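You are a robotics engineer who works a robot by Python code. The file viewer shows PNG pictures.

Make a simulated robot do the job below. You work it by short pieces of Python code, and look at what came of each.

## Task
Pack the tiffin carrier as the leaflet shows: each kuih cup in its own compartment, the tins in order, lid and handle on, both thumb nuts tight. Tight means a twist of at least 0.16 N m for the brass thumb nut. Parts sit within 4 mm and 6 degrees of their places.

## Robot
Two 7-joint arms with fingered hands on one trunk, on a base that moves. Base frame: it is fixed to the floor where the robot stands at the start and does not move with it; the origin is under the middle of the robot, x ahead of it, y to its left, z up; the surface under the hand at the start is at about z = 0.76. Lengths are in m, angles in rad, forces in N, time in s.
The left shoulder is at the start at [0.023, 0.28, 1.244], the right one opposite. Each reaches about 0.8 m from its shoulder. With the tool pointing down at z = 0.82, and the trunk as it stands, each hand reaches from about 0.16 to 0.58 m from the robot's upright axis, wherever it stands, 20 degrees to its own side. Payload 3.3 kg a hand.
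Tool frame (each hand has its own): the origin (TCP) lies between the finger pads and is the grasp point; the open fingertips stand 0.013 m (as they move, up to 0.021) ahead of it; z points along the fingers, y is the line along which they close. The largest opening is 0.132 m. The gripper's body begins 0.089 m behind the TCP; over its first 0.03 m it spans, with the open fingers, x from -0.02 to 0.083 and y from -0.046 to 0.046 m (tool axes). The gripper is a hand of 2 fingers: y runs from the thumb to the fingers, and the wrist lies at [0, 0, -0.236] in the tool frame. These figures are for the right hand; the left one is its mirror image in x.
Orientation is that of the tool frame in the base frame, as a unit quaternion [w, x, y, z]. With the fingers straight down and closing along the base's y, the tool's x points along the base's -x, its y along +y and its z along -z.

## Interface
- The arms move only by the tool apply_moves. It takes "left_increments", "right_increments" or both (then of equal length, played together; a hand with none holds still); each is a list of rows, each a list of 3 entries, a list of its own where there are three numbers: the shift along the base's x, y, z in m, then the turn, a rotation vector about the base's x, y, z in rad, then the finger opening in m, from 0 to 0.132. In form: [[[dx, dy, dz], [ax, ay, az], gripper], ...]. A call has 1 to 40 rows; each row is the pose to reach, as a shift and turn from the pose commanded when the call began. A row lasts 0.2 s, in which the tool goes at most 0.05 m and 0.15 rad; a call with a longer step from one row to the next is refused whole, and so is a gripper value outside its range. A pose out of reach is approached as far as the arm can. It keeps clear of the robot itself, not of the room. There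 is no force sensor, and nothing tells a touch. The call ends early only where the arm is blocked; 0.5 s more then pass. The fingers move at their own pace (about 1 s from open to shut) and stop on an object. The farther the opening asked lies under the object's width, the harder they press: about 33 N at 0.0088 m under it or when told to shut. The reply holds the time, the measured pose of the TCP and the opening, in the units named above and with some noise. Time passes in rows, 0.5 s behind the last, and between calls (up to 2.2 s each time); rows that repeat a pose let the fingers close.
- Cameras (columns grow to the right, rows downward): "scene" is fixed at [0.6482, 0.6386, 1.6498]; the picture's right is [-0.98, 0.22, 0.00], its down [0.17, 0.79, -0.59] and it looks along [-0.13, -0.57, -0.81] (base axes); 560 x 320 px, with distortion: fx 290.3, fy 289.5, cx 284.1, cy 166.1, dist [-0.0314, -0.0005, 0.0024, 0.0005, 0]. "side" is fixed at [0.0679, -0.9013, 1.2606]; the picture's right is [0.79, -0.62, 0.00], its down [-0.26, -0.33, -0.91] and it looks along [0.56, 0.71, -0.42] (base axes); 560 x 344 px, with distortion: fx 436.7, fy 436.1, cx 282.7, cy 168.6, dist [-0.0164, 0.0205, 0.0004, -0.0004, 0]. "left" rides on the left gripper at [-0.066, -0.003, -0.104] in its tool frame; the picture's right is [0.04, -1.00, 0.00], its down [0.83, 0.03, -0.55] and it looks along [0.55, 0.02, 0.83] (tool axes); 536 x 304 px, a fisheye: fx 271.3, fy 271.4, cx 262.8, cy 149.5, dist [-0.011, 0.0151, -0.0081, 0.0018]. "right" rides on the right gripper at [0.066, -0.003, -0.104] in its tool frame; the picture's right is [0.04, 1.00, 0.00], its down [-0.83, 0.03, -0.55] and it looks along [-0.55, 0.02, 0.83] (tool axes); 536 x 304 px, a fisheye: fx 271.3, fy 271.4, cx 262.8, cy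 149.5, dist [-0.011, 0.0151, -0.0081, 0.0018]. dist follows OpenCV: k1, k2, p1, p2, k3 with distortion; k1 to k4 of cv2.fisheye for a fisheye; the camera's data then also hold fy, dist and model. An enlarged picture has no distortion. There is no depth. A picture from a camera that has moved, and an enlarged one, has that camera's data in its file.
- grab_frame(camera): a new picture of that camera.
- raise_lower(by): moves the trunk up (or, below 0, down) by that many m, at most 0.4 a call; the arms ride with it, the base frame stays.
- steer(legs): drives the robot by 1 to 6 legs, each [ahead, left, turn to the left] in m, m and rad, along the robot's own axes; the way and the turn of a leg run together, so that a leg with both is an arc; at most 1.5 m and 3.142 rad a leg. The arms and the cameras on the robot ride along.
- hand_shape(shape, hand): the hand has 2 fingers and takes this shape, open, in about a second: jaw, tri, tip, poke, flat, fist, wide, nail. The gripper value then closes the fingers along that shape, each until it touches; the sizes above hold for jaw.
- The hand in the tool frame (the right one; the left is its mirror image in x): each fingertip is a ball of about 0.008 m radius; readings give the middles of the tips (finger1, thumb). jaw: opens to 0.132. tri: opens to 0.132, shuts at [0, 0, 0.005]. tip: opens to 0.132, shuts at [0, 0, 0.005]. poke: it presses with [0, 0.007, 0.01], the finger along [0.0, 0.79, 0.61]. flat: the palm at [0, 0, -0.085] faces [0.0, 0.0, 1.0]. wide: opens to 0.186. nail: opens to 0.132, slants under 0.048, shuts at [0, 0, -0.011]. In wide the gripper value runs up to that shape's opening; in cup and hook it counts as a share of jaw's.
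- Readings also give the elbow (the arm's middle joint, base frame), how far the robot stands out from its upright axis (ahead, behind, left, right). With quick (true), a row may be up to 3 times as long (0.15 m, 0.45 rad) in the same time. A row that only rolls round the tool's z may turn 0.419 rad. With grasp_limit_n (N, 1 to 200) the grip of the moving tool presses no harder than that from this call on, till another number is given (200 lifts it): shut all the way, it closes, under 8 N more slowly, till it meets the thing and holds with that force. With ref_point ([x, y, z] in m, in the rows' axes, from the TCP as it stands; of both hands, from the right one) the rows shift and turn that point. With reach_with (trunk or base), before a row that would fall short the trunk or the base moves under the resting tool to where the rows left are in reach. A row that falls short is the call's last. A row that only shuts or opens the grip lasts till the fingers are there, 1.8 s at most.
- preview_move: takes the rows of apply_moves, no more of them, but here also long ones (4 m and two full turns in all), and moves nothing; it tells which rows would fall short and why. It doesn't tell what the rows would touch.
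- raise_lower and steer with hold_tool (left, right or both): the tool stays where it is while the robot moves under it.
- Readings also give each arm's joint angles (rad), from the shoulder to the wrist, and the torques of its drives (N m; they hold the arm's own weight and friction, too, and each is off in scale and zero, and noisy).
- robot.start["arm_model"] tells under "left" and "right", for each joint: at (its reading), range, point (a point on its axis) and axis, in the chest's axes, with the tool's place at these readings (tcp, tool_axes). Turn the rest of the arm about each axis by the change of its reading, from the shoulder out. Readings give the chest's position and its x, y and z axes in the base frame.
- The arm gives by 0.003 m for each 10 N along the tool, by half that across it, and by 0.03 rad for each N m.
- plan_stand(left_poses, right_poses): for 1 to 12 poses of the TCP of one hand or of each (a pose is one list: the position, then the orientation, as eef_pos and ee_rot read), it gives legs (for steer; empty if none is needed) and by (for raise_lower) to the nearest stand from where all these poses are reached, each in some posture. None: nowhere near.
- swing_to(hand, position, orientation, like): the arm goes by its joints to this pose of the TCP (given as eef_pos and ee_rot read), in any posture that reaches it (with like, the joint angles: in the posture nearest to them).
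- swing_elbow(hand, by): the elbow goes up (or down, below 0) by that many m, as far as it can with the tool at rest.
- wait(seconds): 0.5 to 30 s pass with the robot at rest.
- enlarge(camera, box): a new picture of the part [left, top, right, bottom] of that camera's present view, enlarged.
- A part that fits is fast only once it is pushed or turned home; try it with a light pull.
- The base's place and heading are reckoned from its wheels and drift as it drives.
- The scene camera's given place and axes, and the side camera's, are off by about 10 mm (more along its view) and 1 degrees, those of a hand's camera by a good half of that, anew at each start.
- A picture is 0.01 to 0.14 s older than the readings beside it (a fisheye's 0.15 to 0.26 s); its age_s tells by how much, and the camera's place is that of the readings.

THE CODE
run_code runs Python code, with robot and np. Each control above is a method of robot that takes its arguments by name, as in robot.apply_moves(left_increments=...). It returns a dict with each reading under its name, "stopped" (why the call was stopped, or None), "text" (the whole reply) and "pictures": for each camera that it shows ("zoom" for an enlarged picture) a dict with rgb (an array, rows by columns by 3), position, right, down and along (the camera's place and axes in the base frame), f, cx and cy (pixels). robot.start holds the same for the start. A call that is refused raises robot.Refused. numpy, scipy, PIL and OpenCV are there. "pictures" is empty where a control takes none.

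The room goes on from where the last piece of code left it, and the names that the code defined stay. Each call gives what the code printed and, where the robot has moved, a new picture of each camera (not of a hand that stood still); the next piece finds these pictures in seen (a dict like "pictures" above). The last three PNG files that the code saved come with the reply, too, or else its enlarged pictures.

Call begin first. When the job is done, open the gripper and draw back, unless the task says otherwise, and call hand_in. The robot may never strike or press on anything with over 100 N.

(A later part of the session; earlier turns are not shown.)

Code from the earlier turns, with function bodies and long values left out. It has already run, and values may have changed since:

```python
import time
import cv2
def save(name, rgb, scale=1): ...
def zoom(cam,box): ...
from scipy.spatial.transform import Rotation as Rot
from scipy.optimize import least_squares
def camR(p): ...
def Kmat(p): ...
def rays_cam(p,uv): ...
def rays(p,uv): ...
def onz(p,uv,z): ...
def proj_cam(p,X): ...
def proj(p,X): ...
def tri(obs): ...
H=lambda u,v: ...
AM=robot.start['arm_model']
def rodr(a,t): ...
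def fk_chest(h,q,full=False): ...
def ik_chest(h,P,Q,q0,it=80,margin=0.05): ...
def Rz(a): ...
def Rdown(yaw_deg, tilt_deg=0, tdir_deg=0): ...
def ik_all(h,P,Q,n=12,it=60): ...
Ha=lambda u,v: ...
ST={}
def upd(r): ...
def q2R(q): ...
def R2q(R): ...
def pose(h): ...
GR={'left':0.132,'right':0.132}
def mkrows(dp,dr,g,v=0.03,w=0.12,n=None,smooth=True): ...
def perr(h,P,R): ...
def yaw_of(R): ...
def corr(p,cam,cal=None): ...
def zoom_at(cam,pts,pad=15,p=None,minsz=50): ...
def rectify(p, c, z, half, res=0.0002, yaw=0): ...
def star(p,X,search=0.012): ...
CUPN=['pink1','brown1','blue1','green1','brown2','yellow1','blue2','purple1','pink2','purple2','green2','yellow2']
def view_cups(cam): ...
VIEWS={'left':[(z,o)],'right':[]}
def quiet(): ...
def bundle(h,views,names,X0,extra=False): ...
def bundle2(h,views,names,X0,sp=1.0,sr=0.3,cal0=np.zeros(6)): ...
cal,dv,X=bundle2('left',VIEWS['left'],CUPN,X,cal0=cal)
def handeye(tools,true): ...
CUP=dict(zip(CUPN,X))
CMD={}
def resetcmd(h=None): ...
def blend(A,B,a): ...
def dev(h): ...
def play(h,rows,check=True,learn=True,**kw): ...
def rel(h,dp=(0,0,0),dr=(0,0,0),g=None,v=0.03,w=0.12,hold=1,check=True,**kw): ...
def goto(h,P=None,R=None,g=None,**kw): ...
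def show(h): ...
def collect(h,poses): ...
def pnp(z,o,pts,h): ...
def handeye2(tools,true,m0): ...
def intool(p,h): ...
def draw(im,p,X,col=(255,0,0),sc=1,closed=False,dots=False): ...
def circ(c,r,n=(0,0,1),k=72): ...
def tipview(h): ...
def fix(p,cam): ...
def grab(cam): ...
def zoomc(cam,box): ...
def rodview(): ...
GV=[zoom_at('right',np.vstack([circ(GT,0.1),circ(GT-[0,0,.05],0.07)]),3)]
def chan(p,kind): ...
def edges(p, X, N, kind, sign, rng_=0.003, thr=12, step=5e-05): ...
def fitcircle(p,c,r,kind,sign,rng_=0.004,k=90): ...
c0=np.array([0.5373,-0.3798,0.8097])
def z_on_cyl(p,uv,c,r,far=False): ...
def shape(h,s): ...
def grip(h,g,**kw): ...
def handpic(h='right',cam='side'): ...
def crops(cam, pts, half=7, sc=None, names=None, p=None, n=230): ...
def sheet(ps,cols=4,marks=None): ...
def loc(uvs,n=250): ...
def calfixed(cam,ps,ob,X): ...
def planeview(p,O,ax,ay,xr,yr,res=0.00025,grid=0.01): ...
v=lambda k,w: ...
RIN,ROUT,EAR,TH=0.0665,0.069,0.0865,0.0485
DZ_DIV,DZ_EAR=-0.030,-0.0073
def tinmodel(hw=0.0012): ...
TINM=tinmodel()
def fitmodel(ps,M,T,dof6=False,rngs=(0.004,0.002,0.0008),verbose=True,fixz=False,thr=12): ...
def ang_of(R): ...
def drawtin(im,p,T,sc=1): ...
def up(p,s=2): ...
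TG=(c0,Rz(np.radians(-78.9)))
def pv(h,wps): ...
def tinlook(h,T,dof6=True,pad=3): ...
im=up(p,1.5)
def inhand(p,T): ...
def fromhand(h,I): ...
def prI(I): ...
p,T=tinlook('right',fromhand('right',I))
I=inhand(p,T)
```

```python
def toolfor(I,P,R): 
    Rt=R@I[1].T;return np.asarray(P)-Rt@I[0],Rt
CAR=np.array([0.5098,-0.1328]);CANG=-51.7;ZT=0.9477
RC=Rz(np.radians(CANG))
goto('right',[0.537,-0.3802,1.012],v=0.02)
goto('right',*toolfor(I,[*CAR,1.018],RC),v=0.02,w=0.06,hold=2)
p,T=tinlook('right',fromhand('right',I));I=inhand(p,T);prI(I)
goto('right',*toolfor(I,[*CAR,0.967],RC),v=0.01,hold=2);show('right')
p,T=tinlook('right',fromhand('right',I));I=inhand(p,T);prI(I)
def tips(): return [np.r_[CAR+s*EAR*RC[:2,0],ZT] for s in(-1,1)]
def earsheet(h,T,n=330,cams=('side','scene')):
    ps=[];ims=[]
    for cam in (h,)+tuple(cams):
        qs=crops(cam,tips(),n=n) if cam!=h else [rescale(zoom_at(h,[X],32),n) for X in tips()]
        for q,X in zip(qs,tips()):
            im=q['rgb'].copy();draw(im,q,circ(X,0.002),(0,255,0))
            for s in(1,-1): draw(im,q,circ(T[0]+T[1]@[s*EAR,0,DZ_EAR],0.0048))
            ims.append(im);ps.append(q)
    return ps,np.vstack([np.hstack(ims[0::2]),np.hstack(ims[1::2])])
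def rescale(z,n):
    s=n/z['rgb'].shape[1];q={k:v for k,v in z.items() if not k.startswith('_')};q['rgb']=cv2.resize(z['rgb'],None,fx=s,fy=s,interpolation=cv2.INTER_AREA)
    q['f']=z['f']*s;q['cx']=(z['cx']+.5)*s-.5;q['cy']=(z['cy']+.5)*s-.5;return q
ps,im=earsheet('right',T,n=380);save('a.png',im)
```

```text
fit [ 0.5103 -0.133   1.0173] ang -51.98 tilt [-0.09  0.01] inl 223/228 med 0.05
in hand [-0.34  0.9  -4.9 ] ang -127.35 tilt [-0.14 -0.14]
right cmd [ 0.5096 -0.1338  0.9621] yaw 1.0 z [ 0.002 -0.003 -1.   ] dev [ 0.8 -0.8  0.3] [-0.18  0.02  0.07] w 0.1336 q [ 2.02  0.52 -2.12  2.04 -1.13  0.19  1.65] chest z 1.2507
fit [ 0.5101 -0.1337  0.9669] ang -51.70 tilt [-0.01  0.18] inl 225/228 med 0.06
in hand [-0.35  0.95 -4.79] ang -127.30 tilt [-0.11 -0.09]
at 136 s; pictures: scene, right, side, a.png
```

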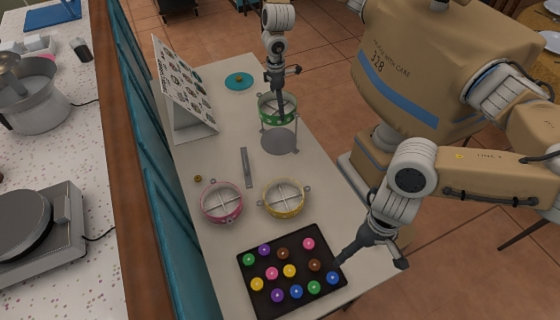

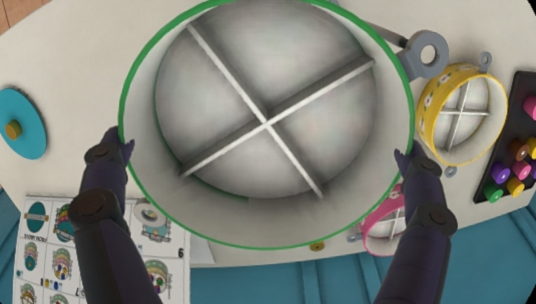

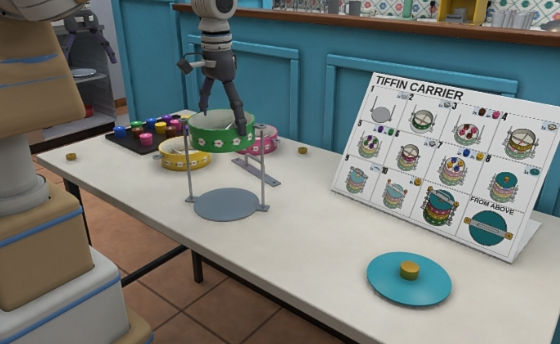

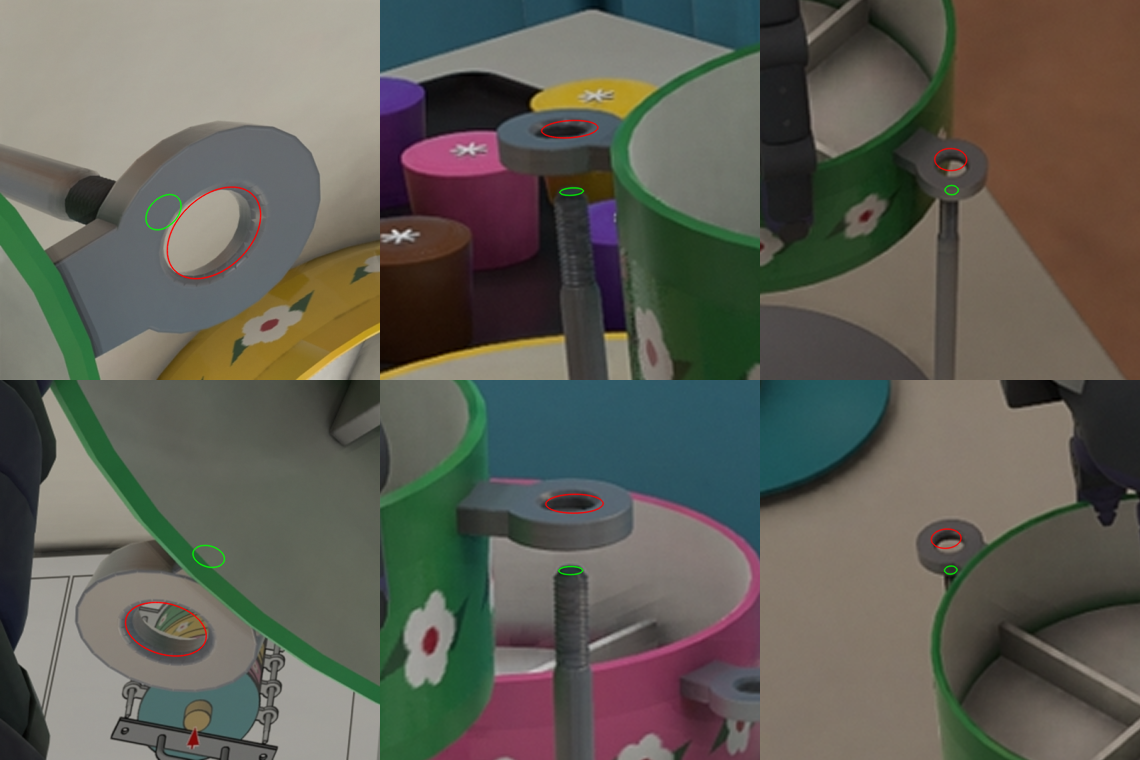

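```python
ZB=0.765;ZTH=0.9304
def rodlines(p,xy,z0,z1,r):
    d=np.r_[xy,0]-p['position'];d[2]=0;D=np.linalg.norm(d);d/=D;n=np.cross([0,0,1],d)
    out=[]
    for s in(1,-1):
        nn=s*n*np.sqrt(1-(r/D)**2)-d*r/D
        out.append((np.array([np.r_[xy,z]+r*nn for z in np.linspace(z0,z1,25)]),np.tile(nn,(25,1))))
    return out
def drawrods(im,p,sc=1,z0=None):
    for X in tips():
        for L,_ in rodlines(p,X[:2],z0 or ZB,ZTH,0.0035)+rodlines(p,X[:2],ZTH,ZT-0.001,0.003): draw(im,p,L,(0,255,0),sc)
        draw(im,p,circ(X,0.002),(0,255,0),sc)
z=zoomc('right',[340,0,460,90]);im=up(z,1.5);drawrods(im,z,1.5);drawtin(im,z,T,1.5);save('a.png',im)
def rodoffset(p,xy,z0,z1,r=0.0035,rg=0.002,thr=6):
    offs=[]
    for L,N in rodlines(p,xy,z0,z1,r):
        uv,ok=edges(p,L,N,'gray',0,rg,thr)
        if ok.sum()<4: return None
        d=rays(p,uv[ok]);o=p['position']
        ax=np.cross([0,0,1],N[0]);t=((L[ok]-o)@ax)/(d@ax);W=o+d*t[:,None]
        offs.append((W-L[ok])@N[0])
    n=rodlines(p,xy,z0,z1,r);nn=n[0][1][0]-n[1][1][0];nn/=np.linalg.norm(nn)
    a,b=np.median(offs[0]),np.median(offs[1])
    return nn,(a-b)/2,r+(a+b)/2,[float(np.median(np.abs(o-np.median(o)))) for o in offs]
print(rodoffset(z,tips()[0][:2],0.89,0.925))
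```

```text
(array([-0.9806,  0.1962,  0.    ]), np.float64(-0.0013000000000000086), np.float64(0.003400000000000007), [0.0, 0.000400000000000021])
at 136 s; pictures: a.png
```

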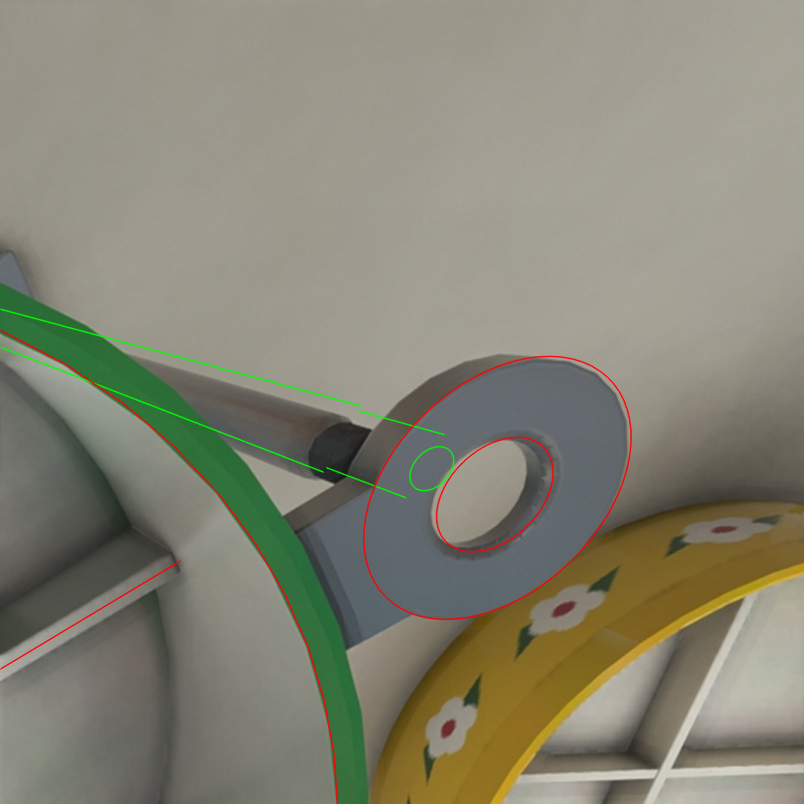

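```python
rel('right',[0.0007,0.0002,-0.004],hold=2)
p,T=tinlook('right',fromhand('right',I));prI(inhand(p,T))
for dz in (0.004,0.004):
    rel('right',[0,0,-dz],v=0.002,hold=1)
    p,T=tinlook('right',fromhand('right',I));I2=inhand(p,T);prI(I2)
    if np.linalg.norm(I2[0]-I[0])>0.0012 or np.linalg.norm(I2[1][:2,2]-I[1][:2,2])>0.02: print('moved');break
ps,im=earsheet('right',T,n=380);save('a.png',sheet([ps[i] for i in(0,2,4,1,3,5)],3))
```

```text
fit [ 0.5101 -0.1328  0.9628] ang -51.68 tilt [-0.18  0.14] inl 225/228 med 0.06
in hand [-0.38  0.9  -4.79] ang -127.31 tilt [ 0.05 -0.1 ]
fit [ 0.5105 -0.1328  0.9587] ang -51.69 tilt [0.11 0.14] inl 225/228 med 0.06
in hand [-0.38  0.83 -4.77] ang -127.30 tilt [-0.23 -0.09]
fit [ 0.5102 -0.1332  0.955 ] ang -51.67 tilt [0.05 0.15] inl 221/228 med 0.06
in hand [-0.36  0.86 -4.74] ang -127.32 tilt [-0.17 -0.09]
at 138 s; pictures: scene, right, side, a.png
```

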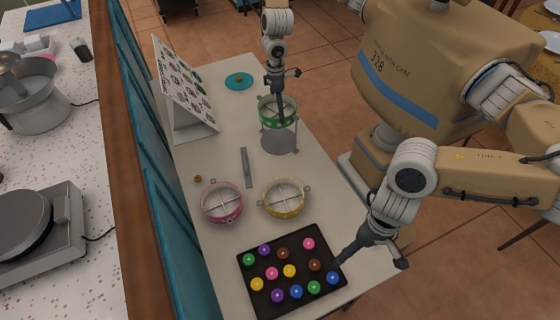

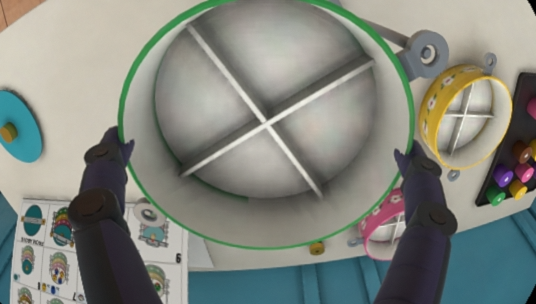

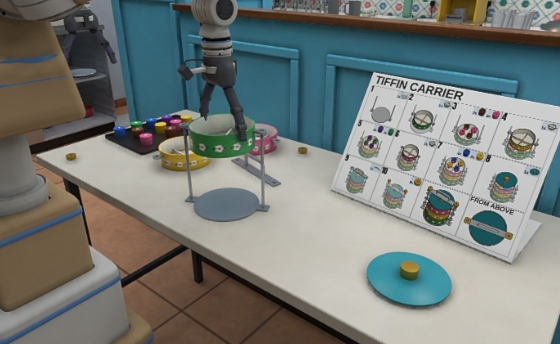

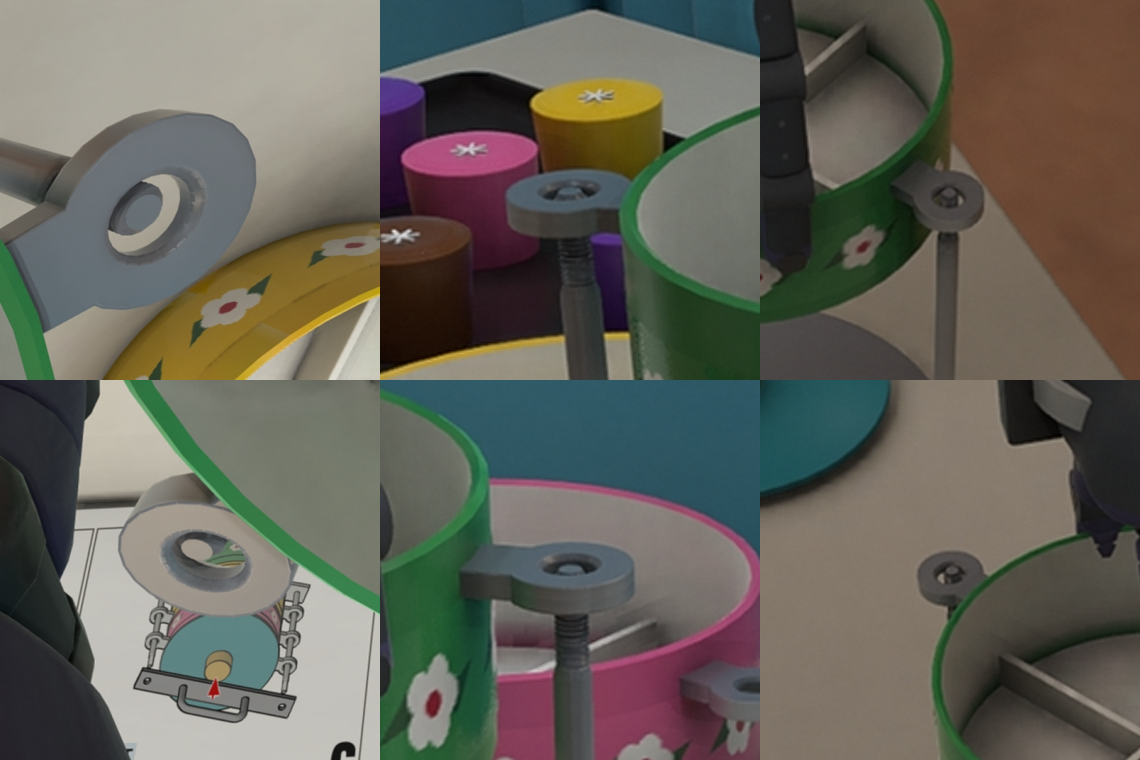

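```python
def slide(h,I,zrim,steps=(0.008,0.008,0.008,0.015,0.025,0.025,0.025,0.025,0.025),v=0.004):
    for dz in steps:
        left=fromhand(h,I)[0][2]-zrim
        if left<0.0003: break
        rel(h,[0,0,-min(dz,left)],v=v,hold=1,learn=False)
        p=zoom_at(h,circ(fromhand(h,I)[0],0.098),3);T=fitmodel(p,TINM,fromhand(h,I),True,verbose=False);I2=inhand(p,T)
        print(T[0],'ang %.2f'%ang_of(T[1]),end=' ');prI(I2)
        if np.linalg.norm(I2[0]-I[0])>0.0015 or np.linalg.norm(I2[1][:2,2]-I[1][:2,2])>0.025: print('MOVED');break
    return p,T
I=I2
p,T=slide('right',I,0.818)
show('right')
save('a.png',zoom_at('side',[np.r_[CAR,0.76],np.r_[CAR,0.9]],40)['rgb'],2)
```

```text
[ 0.5102 -0.1329  0.9469] ang -51.67 in hand [-0.37  0.84 -4.75] ang -127.30 tilt [-0.17 -0.08]
[ 0.5109 -0.1331  0.9388] ang -51.73 in hand [-0.34  0.84 -4.74] ang -127.29 tilt [-0.31 -0.09]
[ 0.51   -0.1336  0.9306] ang -51.67 in hand [-0.37  0.15 -4.43] ang -127.30 tilt [-0.05  0.23]
[ 0.5106 -0.1341  0.9154] ang -51.68 in hand [-0.36  0.25 -4.43] ang -127.29 tilt [-0.55  0.25]
[ 0.5103 -0.1335  0.8905] ang -51.79 in hand [-0.34  0.17 -4.4 ] ang -127.22 tilt [-0.12  0.26]
[ 0.5107 -0.1338  0.8649] ang -51.80 in hand [-0.33  0.24 -4.19] ang -127.22 tilt [0.16 0.12]
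[ 0.5106 -0.1334  0.8397] ang -51.77 in hand [-0.34  0.27 -4.  ] ang -127.22 tilt [-0.21  0.09]
[ 0.5105 -0.1333  0.8171] ang -51.76 in hand [-0.36  0.28 -3.97] ang -127.19 tilt [0.25 0.08]
right cmd [ 0.5103 -0.1336  0.8133] yaw 1.0 z [ 0.002 -0.003 -1.   ] dev [-0.1  0.2  0.1] [-0.07  0.13  0.19] w 0.1326 q [ 1.55  0.47 -2.13  1.76 -1.01 -0.14  1.45] chest z 1.2536
at 149 s; pictures: scene, right, side, a.png
```

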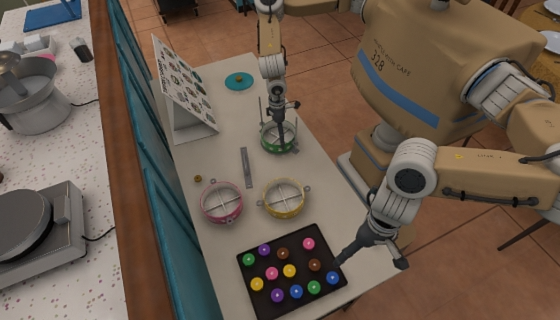

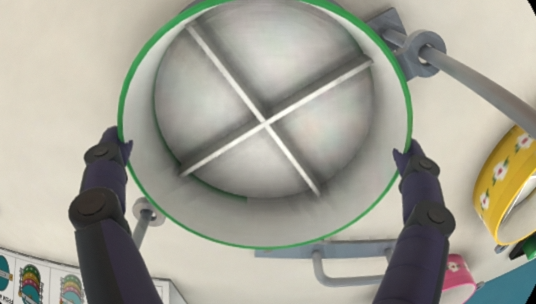

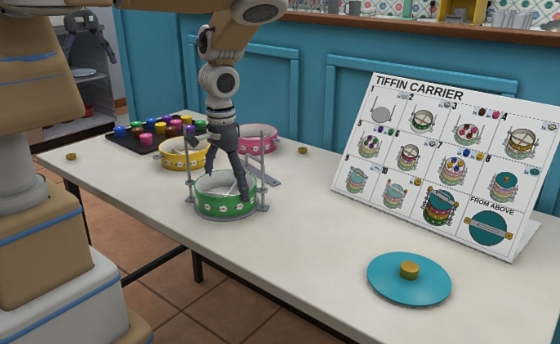

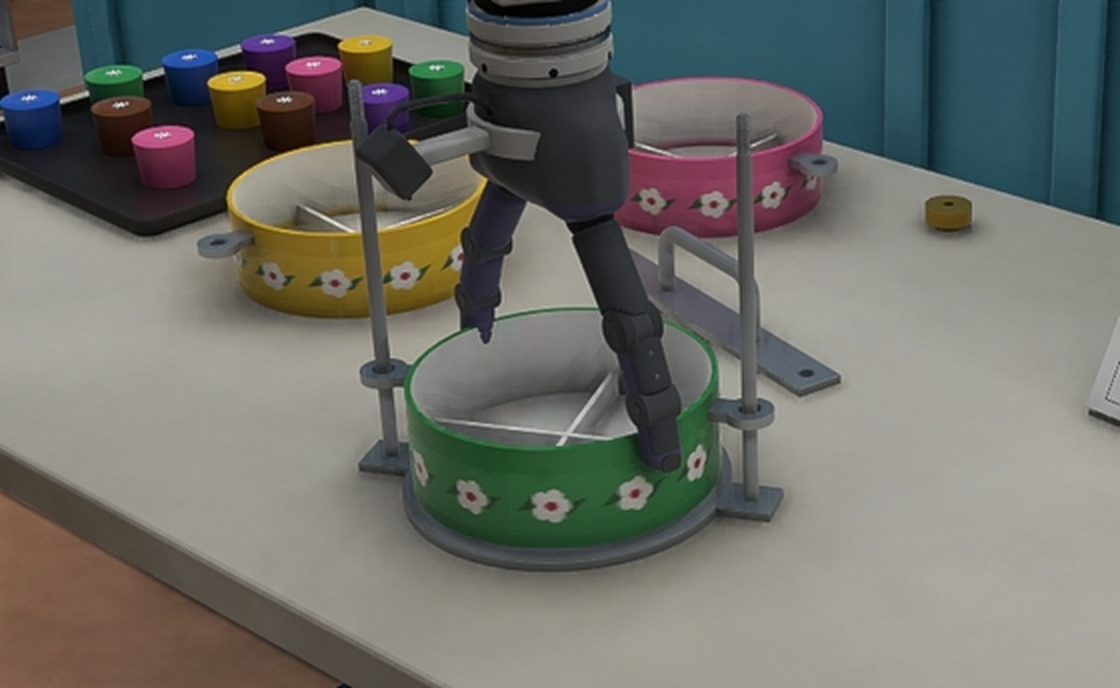

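```python
I=inhand(p,T)
for i in range(3):
    rel('right',[0,0,-0.0015],hold=2)
    p=zoom_at('right',circ(T[0],0.098),3);T=fitmodel(p,TINM,fromhand('right',I),True,verbose=False);print(T[0],end=' ');prI(inhand(p,T))
grip('right',0.145);grip('right',0.158);show('right')
p,T=tinlook('right',T)
rel('right',[0,0,0.04],v=0.01);p,T=tinlook('right',T)
goto('right',[*CMD['right'][0][:2],1.0],v=0.025,hold=2);show('right');p,T=tinlook('right',T)
im=up(p,1.5);drawtin(im,p,T,1.5);drawrods(im,p,1.5,0.81);save('a.png',im)
```

```text
[ 0.5103 -0.1333  0.8161] in hand [-0.34  0.29 -3.95] ang -127.21 tilt [0.03 0.06]
[ 0.51   -0.1329  0.8139] in hand [-0.35  0.26 -3.92] ang -127.21 tilt [-0.02  0.06]
[ 0.5101 -0.1328  0.8131] in hand [-0.37  0.57 -4.25] ang -127.20 tilt [-0.35  0.02]
right cmd [ 0.5103 -0.1336  0.8088] yaw 1.0 z [ 0.002 -0.003 -1.   ] dev [-1.2  0.9  0.7] [-0.07  0.13  0.19] w 0.1545 q [ 1.54  0.47 -2.13  1.76 -1.   -0.15  1.45] chest z 1.2535
fit [ 0.5099 -0.1329  0.8136] ang -51.78 tilt [0.21 0.06] inl 232/232 med 0.05
fit [ 0.5103 -0.133   0.8169] ang -51.79 tilt [0.15 0.12] inl 219/232 med 0.05
right cmd [ 0.5104 -0.1333  1.    ] yaw 1.0 z [ 0.003 -0.003 -1.   ] dev [-0.3  0.8 -0.3] [-0.05 -0.07  0.06] w 0.1545 q [ 2.06  0.55 -1.99  2.05 -1.25  0.28  1.64] chest z 1.2504
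fit [ 0.5101 -0.1339  0.8156] ang -51.78 tilt [0.21 0.14] inl 208/232 med 0.08
at 157 s; pictures: scene, right, side, a.png
```

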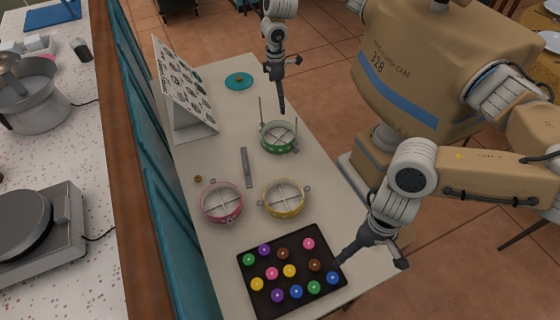

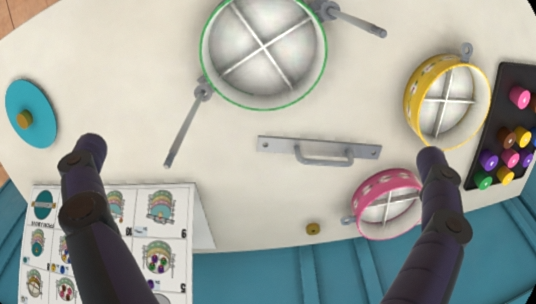

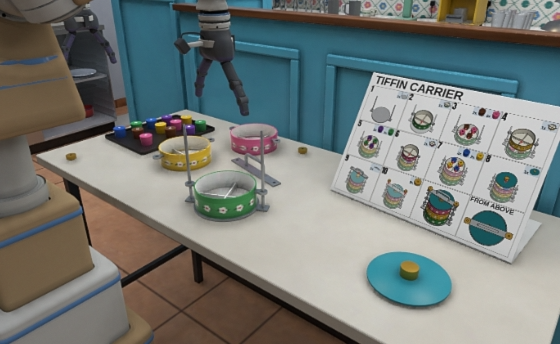

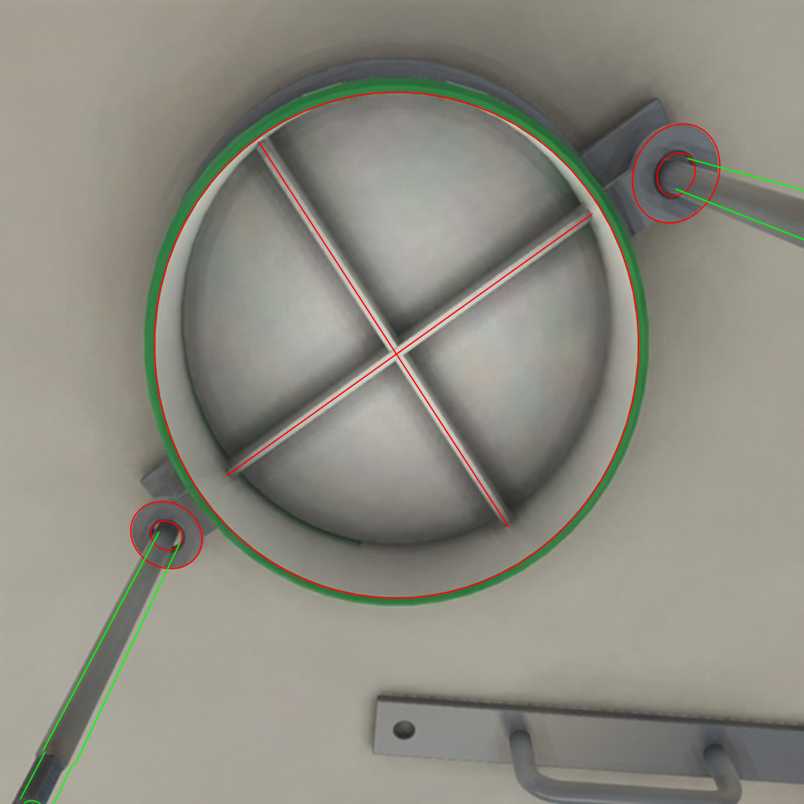

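```python
upd(robot.wait(seconds=1));p,T=tinlook('right',T);p,T=tinlook('right',T,False)
goto('right',[0.45,-0.18,1.0],Rdown(38),hold=3);p,T=tinlook('right',T);show('right')
z=zoom_at('side',[np.r_[CAR,0.76],np.r_[CAR,0.82]],42);im=up(z,2)
Tn=(np.r_[CAR,0.8135],RC);drawtin(im,z,Tn,2);draw(im,z,circ(np.r_[CAR,0.765],0.069),(0,255,0),2);save('a.png',im)
```

```text
fit [ 0.5102 -0.1338  0.8155] ang -51.57 tilt [0.15 0.06] inl 213/232 med 0.08
fit [ 0.5101 -0.1339  0.8154] ang -51.58 tilt [0.15 0.06] inl 210/232 med 0.07
fit [ 0.5092 -0.1334  0.8158] ang -51.62 tilt [-0.16  0.14] inl 223/232 med 0.06
right cmd [ 0.45   -0.1802  0.9999] yaw 38.0 z [-0.    -0.001 -1.   ] dev [ 0.1 -1.8 -0.7] [-0.25  0.12 -0.07] w 0.1545 q [ 2.13  0.74 -2.01  2.39 -1.25  0.23  1.15] chest z 1.2503
at 160 s; pictures: scene, right, side, a.png
```

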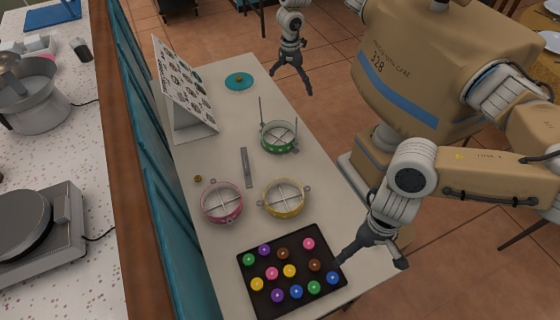

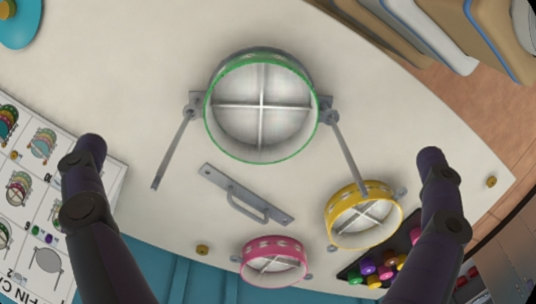

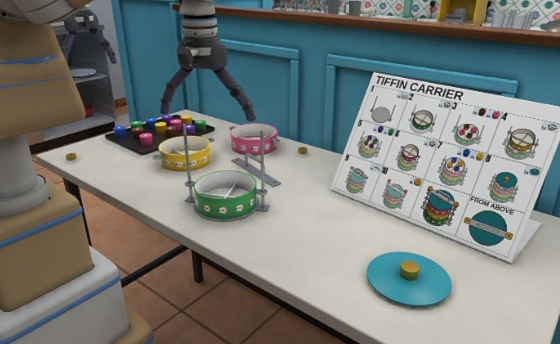

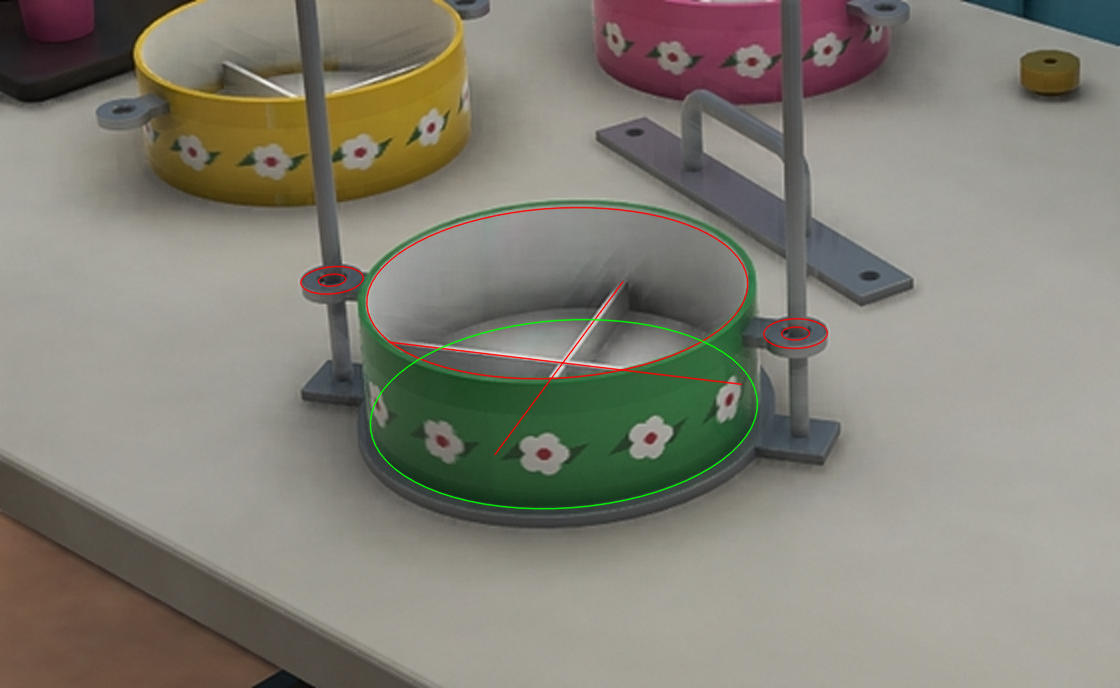

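```python
z0,o0=VIEWS['left'][0];pz=corr(z0,'left',cal+dv[0])
for k,uvs in (('pink1',None),):
    c=CUP[k]
im,toW=rectify(pz,CUP['pink1'],0.7950,0.03,0.0001)
zs=zoom_at('side',[CUP['pink1']+[0.0008,-0.0043,-0.015]],10,minsz=40)
dvw=CUP['pink1']-zs['position'];dvw[2]=0;dvw/=np.linalg.norm(dvw)
im2=planeview(zs,CUP['pink1']+[0.0008,-0.0043,0.0007],np.cross(dvw,[0,0,1]),[0,0,-1],(-0.03,0.03),(-0.015,0.045),0.0001,0.005)
for rr in (0.017,0.018,0.019,0.020): cv2.circle(im,(300,300),int(rr/0.0001),(255,255,0),1)
save('a.png',np.hstack([im[:600,:600],im2[:600,:600]]))
def to_chest(P,R,base,cz=1.243):
    Rb=Rz(base[2]);Rc=Rb@rodr([0,1,0],0.0185)
    o=np.r_[base[:2],cz]+Rb@[0.0077,0,0]
    return Rc.T@(np.asarray(P)-o),Rc.T@R
def reach(h,P,R,base,cz=1.243,margin=0.12,seeds=None):
    Pc,Rc=to_chest(P,R,base,cz)
    s7=np.array(AM[h]['at'])
    for q0 in (seeds or [np.r_[1.8,0.6,-2.1,1.6,-1.1,0.1,x] for x in (-1.8,0,1.8)]):
        q,e=ik_chest(h,Pc,Rc,q0,it=40,margin=margin)
        if e<1e-3: return q
    return None
DIAG=[CANG+45,CANG+135,CANG+225,CANG+315]
def comp(i,z): a=np.radians(DIAG[i]);return np.r_[CAR+0.0378*np.array([np.cos(a),np.sin(a)]),z]
U=np.array([0.976,0.218]);V=np.array([-0.218,0.976])
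t=time.time()
for v_ in (0.0,-0.08,-0.16):
  for hd in (-10,-20,-30,-40):
    b=np.r_[0.125*U+v_*V,np.radians(hd)]
    s1=''.join('#' if reach('left',comp(i,z),Rdown(DIAG[i],15,DIAG[i]),b) is not None else '.' for z in (0.80,1.0) for i in range(4))
    s2=''.join('#' if reach('left',np.r_[CUP[k][:2],0.795],Rdown(90),b) is not None else '.' for k in CUPN)
    print(v_,hd,s1,s2)
print(time.time()-t)
```

```text
0.0 -10 ........ ##########..
0.0 -20 .......# ############
0.0 -30 #.###.## ############
0.0 -40 ######## ############
-0.08 -10 #..##..# ##########..
-0.08 -20 #.###### ############
-0.08 -30 ######## ############
-0.08 -40 ######## ############
-0.16 -10 ######## #########...
-0.16 -20 ######## ############
-0.16 -30 ######## ############
-0.16 -40 ####.##. #########.##
4.656479597091675
at 160 s; pictures: a.png
```

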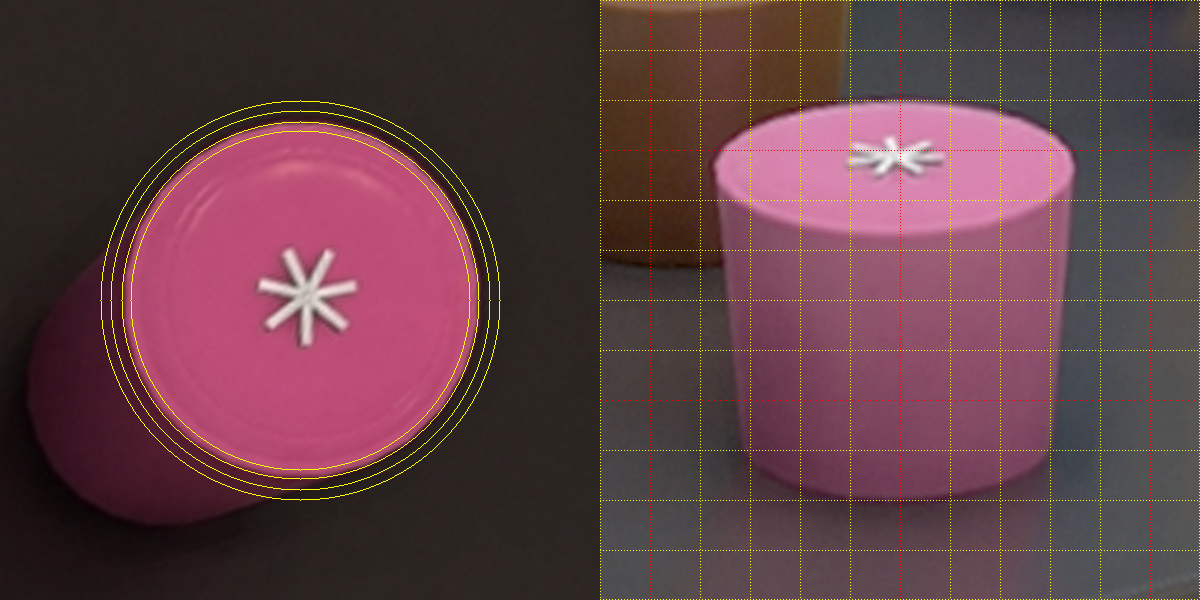

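```python
shape('right','jaw');grip('right',0.05)
goto('right',[0.41,-0.37,1.03],Rdown(20));show('right')
def drive(x,y,hd_deg):
    bx,by,bh=ST['robot x, y, heading'];d=Rz(-bh)[:2,:2]@(np.array([x,y])-[bx,by]);legs=[]
    if np.linalg.norm(d)>0.004: legs.append([float(d[0]),float(d[1]),0.0])
    dh=np.radians(hd_deg)-bh
    if abs(dh)>0.01: legs.append([0.0,0.0,float(dh)])
    r=upd(robot.steer(legs=legs));upd(robot.wait(seconds=1));resetcmd();print('base',ST['robot x, y, heading'],ST['stands out']);return r
drive(0.144,-0.070,-30);show('left');show('right')
quiet()
```

```text
Traceback (most recent call last):
  File "code42", line 3, in <module>
    goto('right',[0.41,-0.37,1.03],Rdown(20));show('right')
    ~~~~^^^^^^^^^^^^^^^^^^^^^^^^^^^^^^^^^^^^^
  File "code19", line 43, in goto
    return rel(h,dp,dr,g,**kw)
  File "code19", line 37, in rel
    return play(h,rows,check and (np.linalg.norm(dp)>0.012 or np.linalg.norm(dr)>0.05),**kw)
  File "code19", line 17, in play
    if 'every row is in reach' not in t: raise RuntimeError('preview: '+t)
                                         ^^^^^^^^^^^^^^^^^^^^^^^^^^^^^^^^^
RuntimeError: preview: right hand would fall short: row 6, 7, 8 (row 6: joint 3, 4, 5 at its end (1 is at the shoulder); short by 0.017 m and 0.035 rad; another posture of the arm reaches the last pose; with reach_with the robot looks for a place from which the rows are in reach)
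right fingertips at the last pose, as now bent (base frame): [[0.398, -0.339, 1.025], [0.421, -0.402, 1.025]]
at 163 s; pictures: scene, right, side
```

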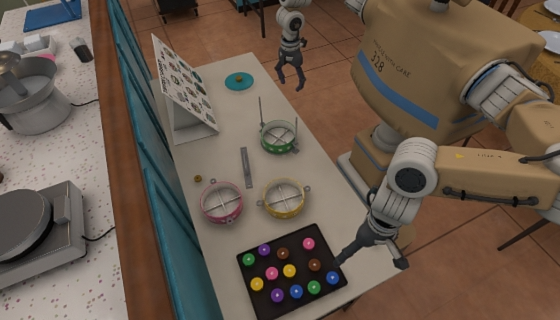

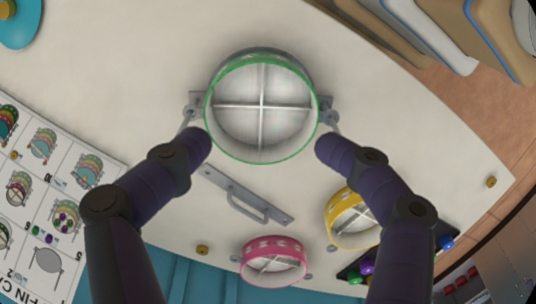

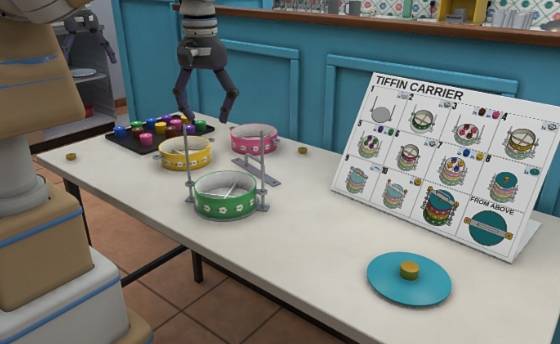

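```python
def drive(x,y,hd_deg):
    bx,by,bh=ST['robot x, y, heading'];d=Rz(-bh)[:2,:2]@(np.array([x,y])-[bx,by]);legs=[]
    if np.linalg.norm(d)>0.004: legs.append([float(d[0]),float(d[1]),0.0])
    dh=np.radians(hd_deg)-bh
    if abs(dh)>0.01: legs.append([0.0,0.0,float(dh)])
    r=upd(robot.steer(legs=legs));upd(robot.wait(seconds=1));resetcmd();print('base',ST['robot x, y, heading'],ST['stands out']);return r
goto('right',[0.47,-0.30,0.99],Rdown(20));goto('right',[0.44,-0.41,0.92],Rdown(0));show('right')
drive(0.144,-0.070,-30);show('left');show('right')
quiet()
```

```text
Traceback (most recent call last):
  File "code43", line 8, in <module>
    goto('right',[0.47,-0.30,0.99],Rdown(20));goto('right',[0.44,-0.41,0.92],Rdown(0));show('right')
                                              ~~~~^^^^^^^^^^^^^^^^^^^^^^^^^^^^^^^^^^^^
  File "code19", line 43, in goto
    return rel(h,dp,dr,g,**kw)
  File "code19", line 37, in rel
    return play(h,rows,check and (np.linalg.norm(dp)>0.012 or np.linalg.norm(dr)>0.05),**kw)
  File "code19", line 17, in play
    if 'every row is in reach' not in t: raise RuntimeError('preview: '+t)
                                         ^^^^^^^^^^^^^^^^^^^^^^^^^^^^^^^^^
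RuntimeError: preview: right hand would fall short: row 5, 6 (row 5: joint 3, 5 at its end (1 is at the shoulder); short by 0.027 m and 0.07 rad; another posture of the arm reaches the last pose; with reach_with the robot looks for a place from which the rows are in reach)
right fingertips at the last pose, as now bent (base frame): [[0.44, -0.377, 0.915], [0.44, -0.444, 0.915]]
at 165 s; pictures: scene, right, side
```

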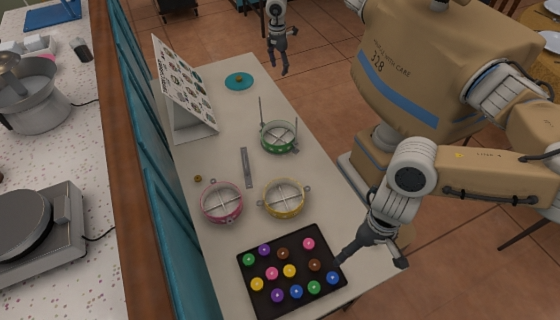

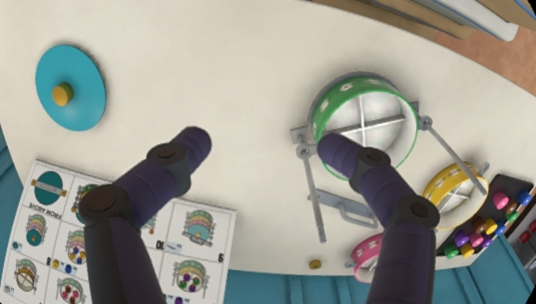

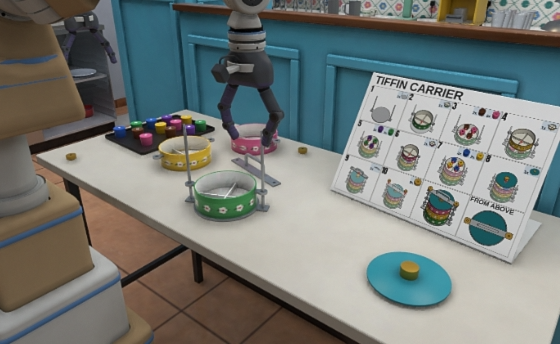

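```python
for P,R in (([0.50,-0.47,0.97],Rdown(0,35,-30)),([0.52,-0.44,0.97],Rdown(0,25,-20)),([0.50,-0.38,0.96],Rdown(10))):
    t=pv('right',[(P,R)]);print(t[:100])
    if 'every row' in t: goto('right',P,R);break
show('right')
drive(0.144,-0.070,-30);show('left');show('right')
quiet()
```

```text
right hand would fall short: row 1 (row 1: joint 3, 5 at its end (1 is at the shoulder); short by 0.
right hand would fall short: row 1 (row 1: joint 3, 5 at its end (1 is at the shoulder); short by 0.
every row is in reach
right cmd [ 0.5    -0.3798  0.9602] yaw 10.0 z [-0.001  0.    -1.   ] dev [-0.4  1.8  1.2] [0.07 0.31 0.19] w 0.0504 q [ 2.22  1.33 -2.25  2.   -1.46  0.1   0.66] chest z 1.2483
base [0.1478, -0.0671, -0.527] [0.471, 0.3, 0.547, 0.627]
left cmd [0.6586 0.0396 1.0008] yaw 57.6 z [ 0.002 -0.004 -1.   ] dev [0. 0. 0.] [0. 0. 0.] w 0.1317 q [ 2.12  0.8  -2.14  1.83 -1.31  0.3  -0.65] chest z 1.2484
right cmd [ 0.1582 -0.6233  0.9606] yaw -32.2 z [-0.007  0.004 -1.   ] dev [0. 0. 0.] [0. 0. 0.] w 0.0504 q [ 2.22  1.33 -2.25  2.01 -1.46  0.1   0.66] chest z 1.2484
at 171 s; pictures: scene, right, left, side, q.png
```

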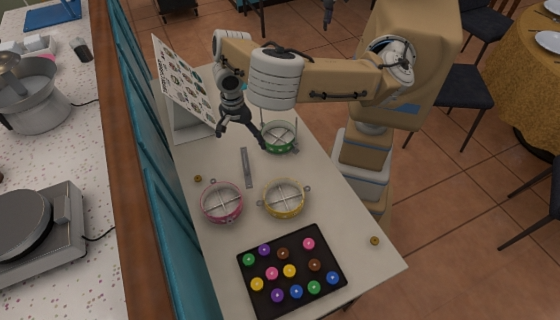

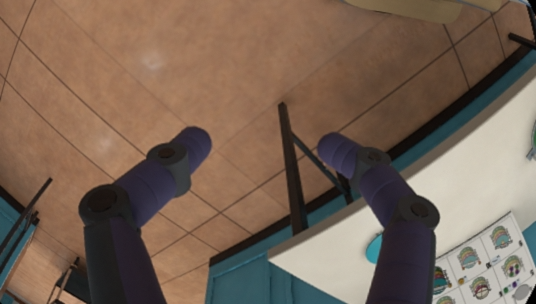

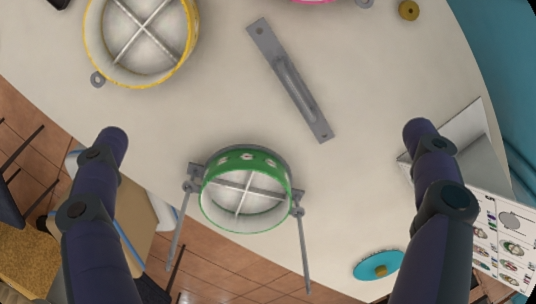

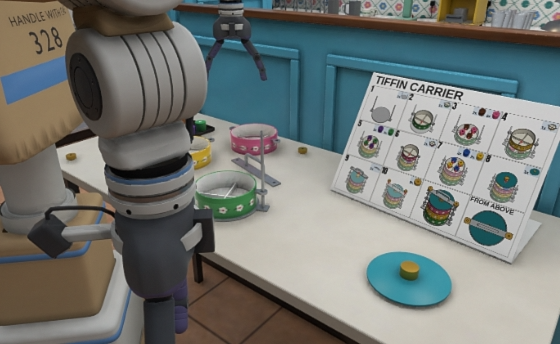

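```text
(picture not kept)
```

```python
def findtin(h,T,rngs=(0.008,0.004,0.002,0.0008),dof6=False,verbose=True):
    p=zoom_at(h,circ(T[0],0.098),3)
    R=Rz(np.radians(ang_of(T[1])))
    T2=fitmodel(p,TINM,(T[0],R),dof6,rngs,verbose);return p,T2
p,T=findtin('left',(np.r_[CAR+[0,0.004],0.814],RC))
for k in CUPN:
    c=CUP[k];print(k,pv('left',[([c[0],c[1],0.93],Rdown(90)),([c[0],c[1],0.79],Rdown(90))])[:110])
for i in range(4):
    R=Rdown(DIAG[i],15,DIAG[i]);Rm=Rdown((57+(DIAG[i] if i<3 else DIAG[i]-360))/2)
    print(i,pv('left',[([0.55,-0.05,1.0],Rm),(comp(i,1.0),R),(comp(i,0.8),R)])[:140])
for P in ([0.10,-0.58,0.80],[0.05,-0.56,0.75],[0.12,-0.5,0.8]): print(pv('right',[(P,Rdown(-32))])[:100])
quiet()
```

```text
fit [ 0.5093 -0.1353  0.8153] ang -52.47 tilt [0. 0.] inl 223/224 med 0.05
pink1 left hand would fall short: row 1, 2 (row 1: joint 3, 5 at its end (1 is at the shoulder); short by 0.155 m an
brown1 left hand would fall short: row 1, 2 (row 1: joint 3, 5 at its end (1 is at the shoulder); short by 0.218 m an
blue1 left hand would fall short: row 1, 2 (row 1: joint 3, 5 at its end (1 is at the shoulder); short by 0.278 m an
green1 left hand would fall short: row 1, 2 (row 1: joint 3, 5 at its end (1 is at the shoulder); short by 0.268 m an
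brown2 left hand would fall short: row 1, 2 (row 1: joint 3, 5 at its end (1 is at the shoulder); short by 0.124 m an
yellow1 left hand would fall short: row 1, 2 (row 1: joint 3, 5 at its end (1 is at the shoulder); short by 0.184 m an
blue2 left hand would fall short: row 1, 2 (row 1: joint 3, 5 at its end (1 is at the shoulder); short by 0.249 m an
purple1 left hand would fall short: row 1 (row 1: joint 3, 5 at its end (1 is at the shoulder); short by 0.054 m and 0
pink2 left hand would fall short: row 1, 2 (row 1: joint 3, 5 at its end (1 is at the shoulder); short by 0.151 m an
purple2 left hand would fall short: row 1, 2 (row 1: joint 3, 5 at its end (1 is at the shoulder); short by 0.22 m and
green2 every row is in reach
yellow2 left hand would fall short: row 1 (row 1: joint 3, 5 at its end (1 is at the shoulder); short by 0.117 m and 0
0 every row is in reach
1 every row is in reach
2 every row is in reach
3 every row is in reach
every row is in reach
every row is in reach
every row is in reach
at 171 s; pictures: scene, side, q.png
```

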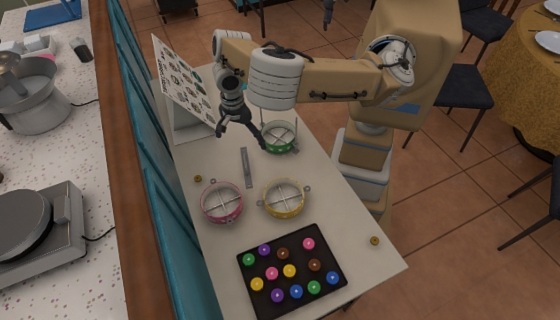

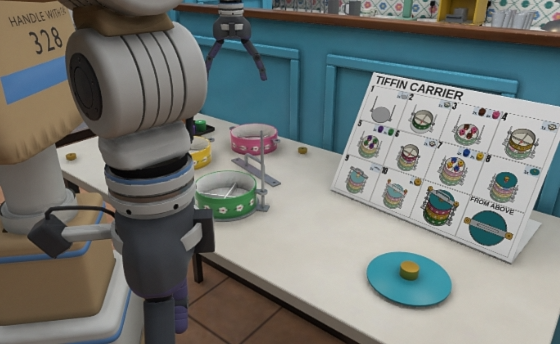

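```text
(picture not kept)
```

```python
AX=np.array([0.136,0.010]);HC=-45;TILT=15
TCAR=T
def fingerpts(w):
    t=w/2+0.008;out=[]
    for s,kd in((1,(0.015,-0.011)),(-1,(0.010,-0.015))):
        J=np.array([[0,s*t,0.005],[0,s*(t+kd[0]),kd[1]],[0,s*(t+0.025),-0.045],[0,s*0.03,-0.085]])
        for a_,b_ in zip(J[:-1],J[1:]): out+=list(np.linspace(a_,b_,8))
    return np.array(out)
def cupclear(P,R,w,others):
    F=fingerpts(w)@R.T+P;best=1
    for c in others:
        dr=np.maximum(np.hypot(F[:,0]-c[0],F[:,1]-c[1])-0.018,0);dz=np.maximum(F[:,2]-c[2],0)
        best=min(best,(np.hypot(dr,dz)-0.009).min())
    return best
def Rcup(yaw): return Rdown(yaw,TILT,yaw)
def tcp_for(starpos,R): return np.asarray(starpos)-[0,0,0.008]-0.005*R[:,2]
LEFT=list(CUPN)
def plan_pick(k):
    c=CUP[k];oth=[CUP[j] for j in LEFT if j!=k];b=np.degrees(np.arctan2(c[1]-AX[1],c[0]-AX[0]));best=None
    for yaw in np.arange(-40,120,5):
        R=Rcup(yaw);cl=cupclear(tcp_for(c,R),R,0.048,oth)
        sc=min(cl,0.014)*1000-abs(yaw-(b-10))*0.04
        if best is None or sc>best[0]: best=(sc,yaw,cl)
    R=Rcup(best[1]);W=tcp_for(c,R)-0.236*R[:,2]
    d=W[:2]-AX;hd=np.degrees(np.arctan2(d[1],d[0]))-np.interp(np.linalg.norm(d),[0.45,0.65],[36,43])
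    return best[1],best[2],hd,np.linalg.norm(d)
for k in ['pink1','brown1','brown2','pink2','purple1','green2','green1','purple2','blue1','blue2','yellow1','yellow2']:
    print(k,np.round(plan_pick(k),3));LEFT.remove(k)
LEFT=list(CUPN)
def basepose(): b=ST['robot x, y, heading'];return np.array(b[:2]),b[2]
def rframe(x,y,z):
    b,h=basepose();return np.r_[b,0]+Rz(h)@[x,y,z]
def heading(): return np.degrees(basepose()[1])
def turn_tool(h,P,R,g=None,v=0.03,w=0.12,hold=1,hd=None):
    # goes to the pose, turning about the vertical the way that keeps clear of the wrist's end stop
    p0,R0=CMD[h];hd=heading();lo=-85 if h=='left' else -90
    wrap=lambda a:(a-hd-lo)%360+lo
    y0,y1=wrap(yaw_of(R0)),wrap(yaw_of(R));dy=np.radians(y1-y0)
    rest=Rot.from_matrix(Rz(-dy)@R@R0.T).as_rotvec();dp=np.asarray(P)-p0
    n=max(1,int(np.ceil(max(np.linalg.norm(dp)/v,np.hypot(dy,np.linalg.norm(rest))/w))))
    poses=[(p0+dp*s,Rz(dy*s)@Rot.from_rotvec(rest*s).as_matrix()@R0) for s in np.arange(1,n+1)/n]
    m=22
    for i in range(0,n,m):
        pa,Ra=(p0,R0) if i==0 else poses[i-1]
        rows=[[(q-pa).tolist(),Rot.from_matrix(Q@Ra.T).as_rotvec().tolist(),float(GR[h] if g is None else g)] for q,Q in poses[i:i+m]]
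        if i+m>=n: rows+=[rows[-1]]*hold
        play(h,rows)
grip('left',0.06)
yaw,cl,hd,_=plan_pick('pink1')
turn_tool('left',rframe(0.42,0.28,1.0),Rcup(yaw-hd+heading()))
drive(*AX,hd);show('left')
c=CUP['pink1'];R=Rcup(yaw)
turn_tool('left',tcp_for(c,R)+[0,0,0.10],R,g=0.048,hold=3);show('left')
def loc_cups(search=0.02):
    p=grab('left');vis=[k for k in LEFT if (lambda u:15<u[0]<521 and 10<u[1]<240)(proj(p,CUP[k])[0])]
    z=zoom_at('left',[CUP[k] for k in vis],25,p);o={k:u for k in vis if (u:=star(z,CUP[k],search)) is not None}
    ks=list(o);A=np.array([CUP[k] for k in ks]);m=A.mean(0)
    f=lambda x,A:(A-m)@Rz(x[3]).T+m+x[:3]
    def res(x):
        d=np.linalg.norm(A-z['position'],axis=1)[:,None]
        return np.r_[((proj(z,f(x,A))-np.array([o[k] for k in ks]))/z['f']*d*1000).ravel(),x[2]*1000*0.1,x[3]*5]
    s=least_squares(res,np.zeros(4),loss='soft_l1',f_scale=0.3,x_scale=1e-3)
    for k in LEFT: CUP[k]=f(s.x,CUP[k][None])[0]
    print('cups seen',len(ks),'shift',(s.x[:3]*1000).round(1),'rot %.2f'%np.degrees(s.x[3]),'res max %.2f'%np.abs(s.fun[:-2]).max())
    return z,o
z,o=loc_cups();quiet()
```

```text
pink1 [35.     0.016  4.918  0.43 ]
brown1 [80.     0.013  4.037  0.488]
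brown2 [115.      0.011 -10.459   0.557]
pink2 [35.     0.01  -2.891  0.568]
purple1 [20.     0.027 -6.923  0.536]
green2 [ 35.      0.017 -11.373   0.588]
green1 [35.     0.014 10.86   0.534]
purple2 [15.     0.016  2.342  0.612]
blue1 [40.     0.067 16.213  0.486]
blue2 [55.     0.015  3.536  0.568]
yellow1 [30.     0.066  2.643  0.532]
yellow2 [25.     1.    -4.863  0.619]
base [0.1346, 0.0131, 0.093] [0.472, 0.301, 0.478, 0.628]
left cmd [0.526  0.3297 0.9988] yaw 35.2 z [ 0.212  0.151 -0.966] dev [0. 0. 0.] [0. 0. 0.] w 0.0599 q [ 2.12  0.54 -2.15  1.98 -1.21  0.05 -1.25] chest z 1.2485
left cmd [0.5108 0.3263 0.8942] yaw 35.1 z [ 0.211  0.151 -0.966] dev [-0.1 -0.3  1. ] [0.13 0.07 0.13] w 0.0474 q [ 1.82  0.53 -2.18  1.95 -1.13 -0.24 -1.24] chest z 1.2486
cups seen 3 shift [ 2.8 -3.6 -1.4] rot -0.67 res max 0.03
at 181 s; pictures: scene, right, left, side, q.png
```

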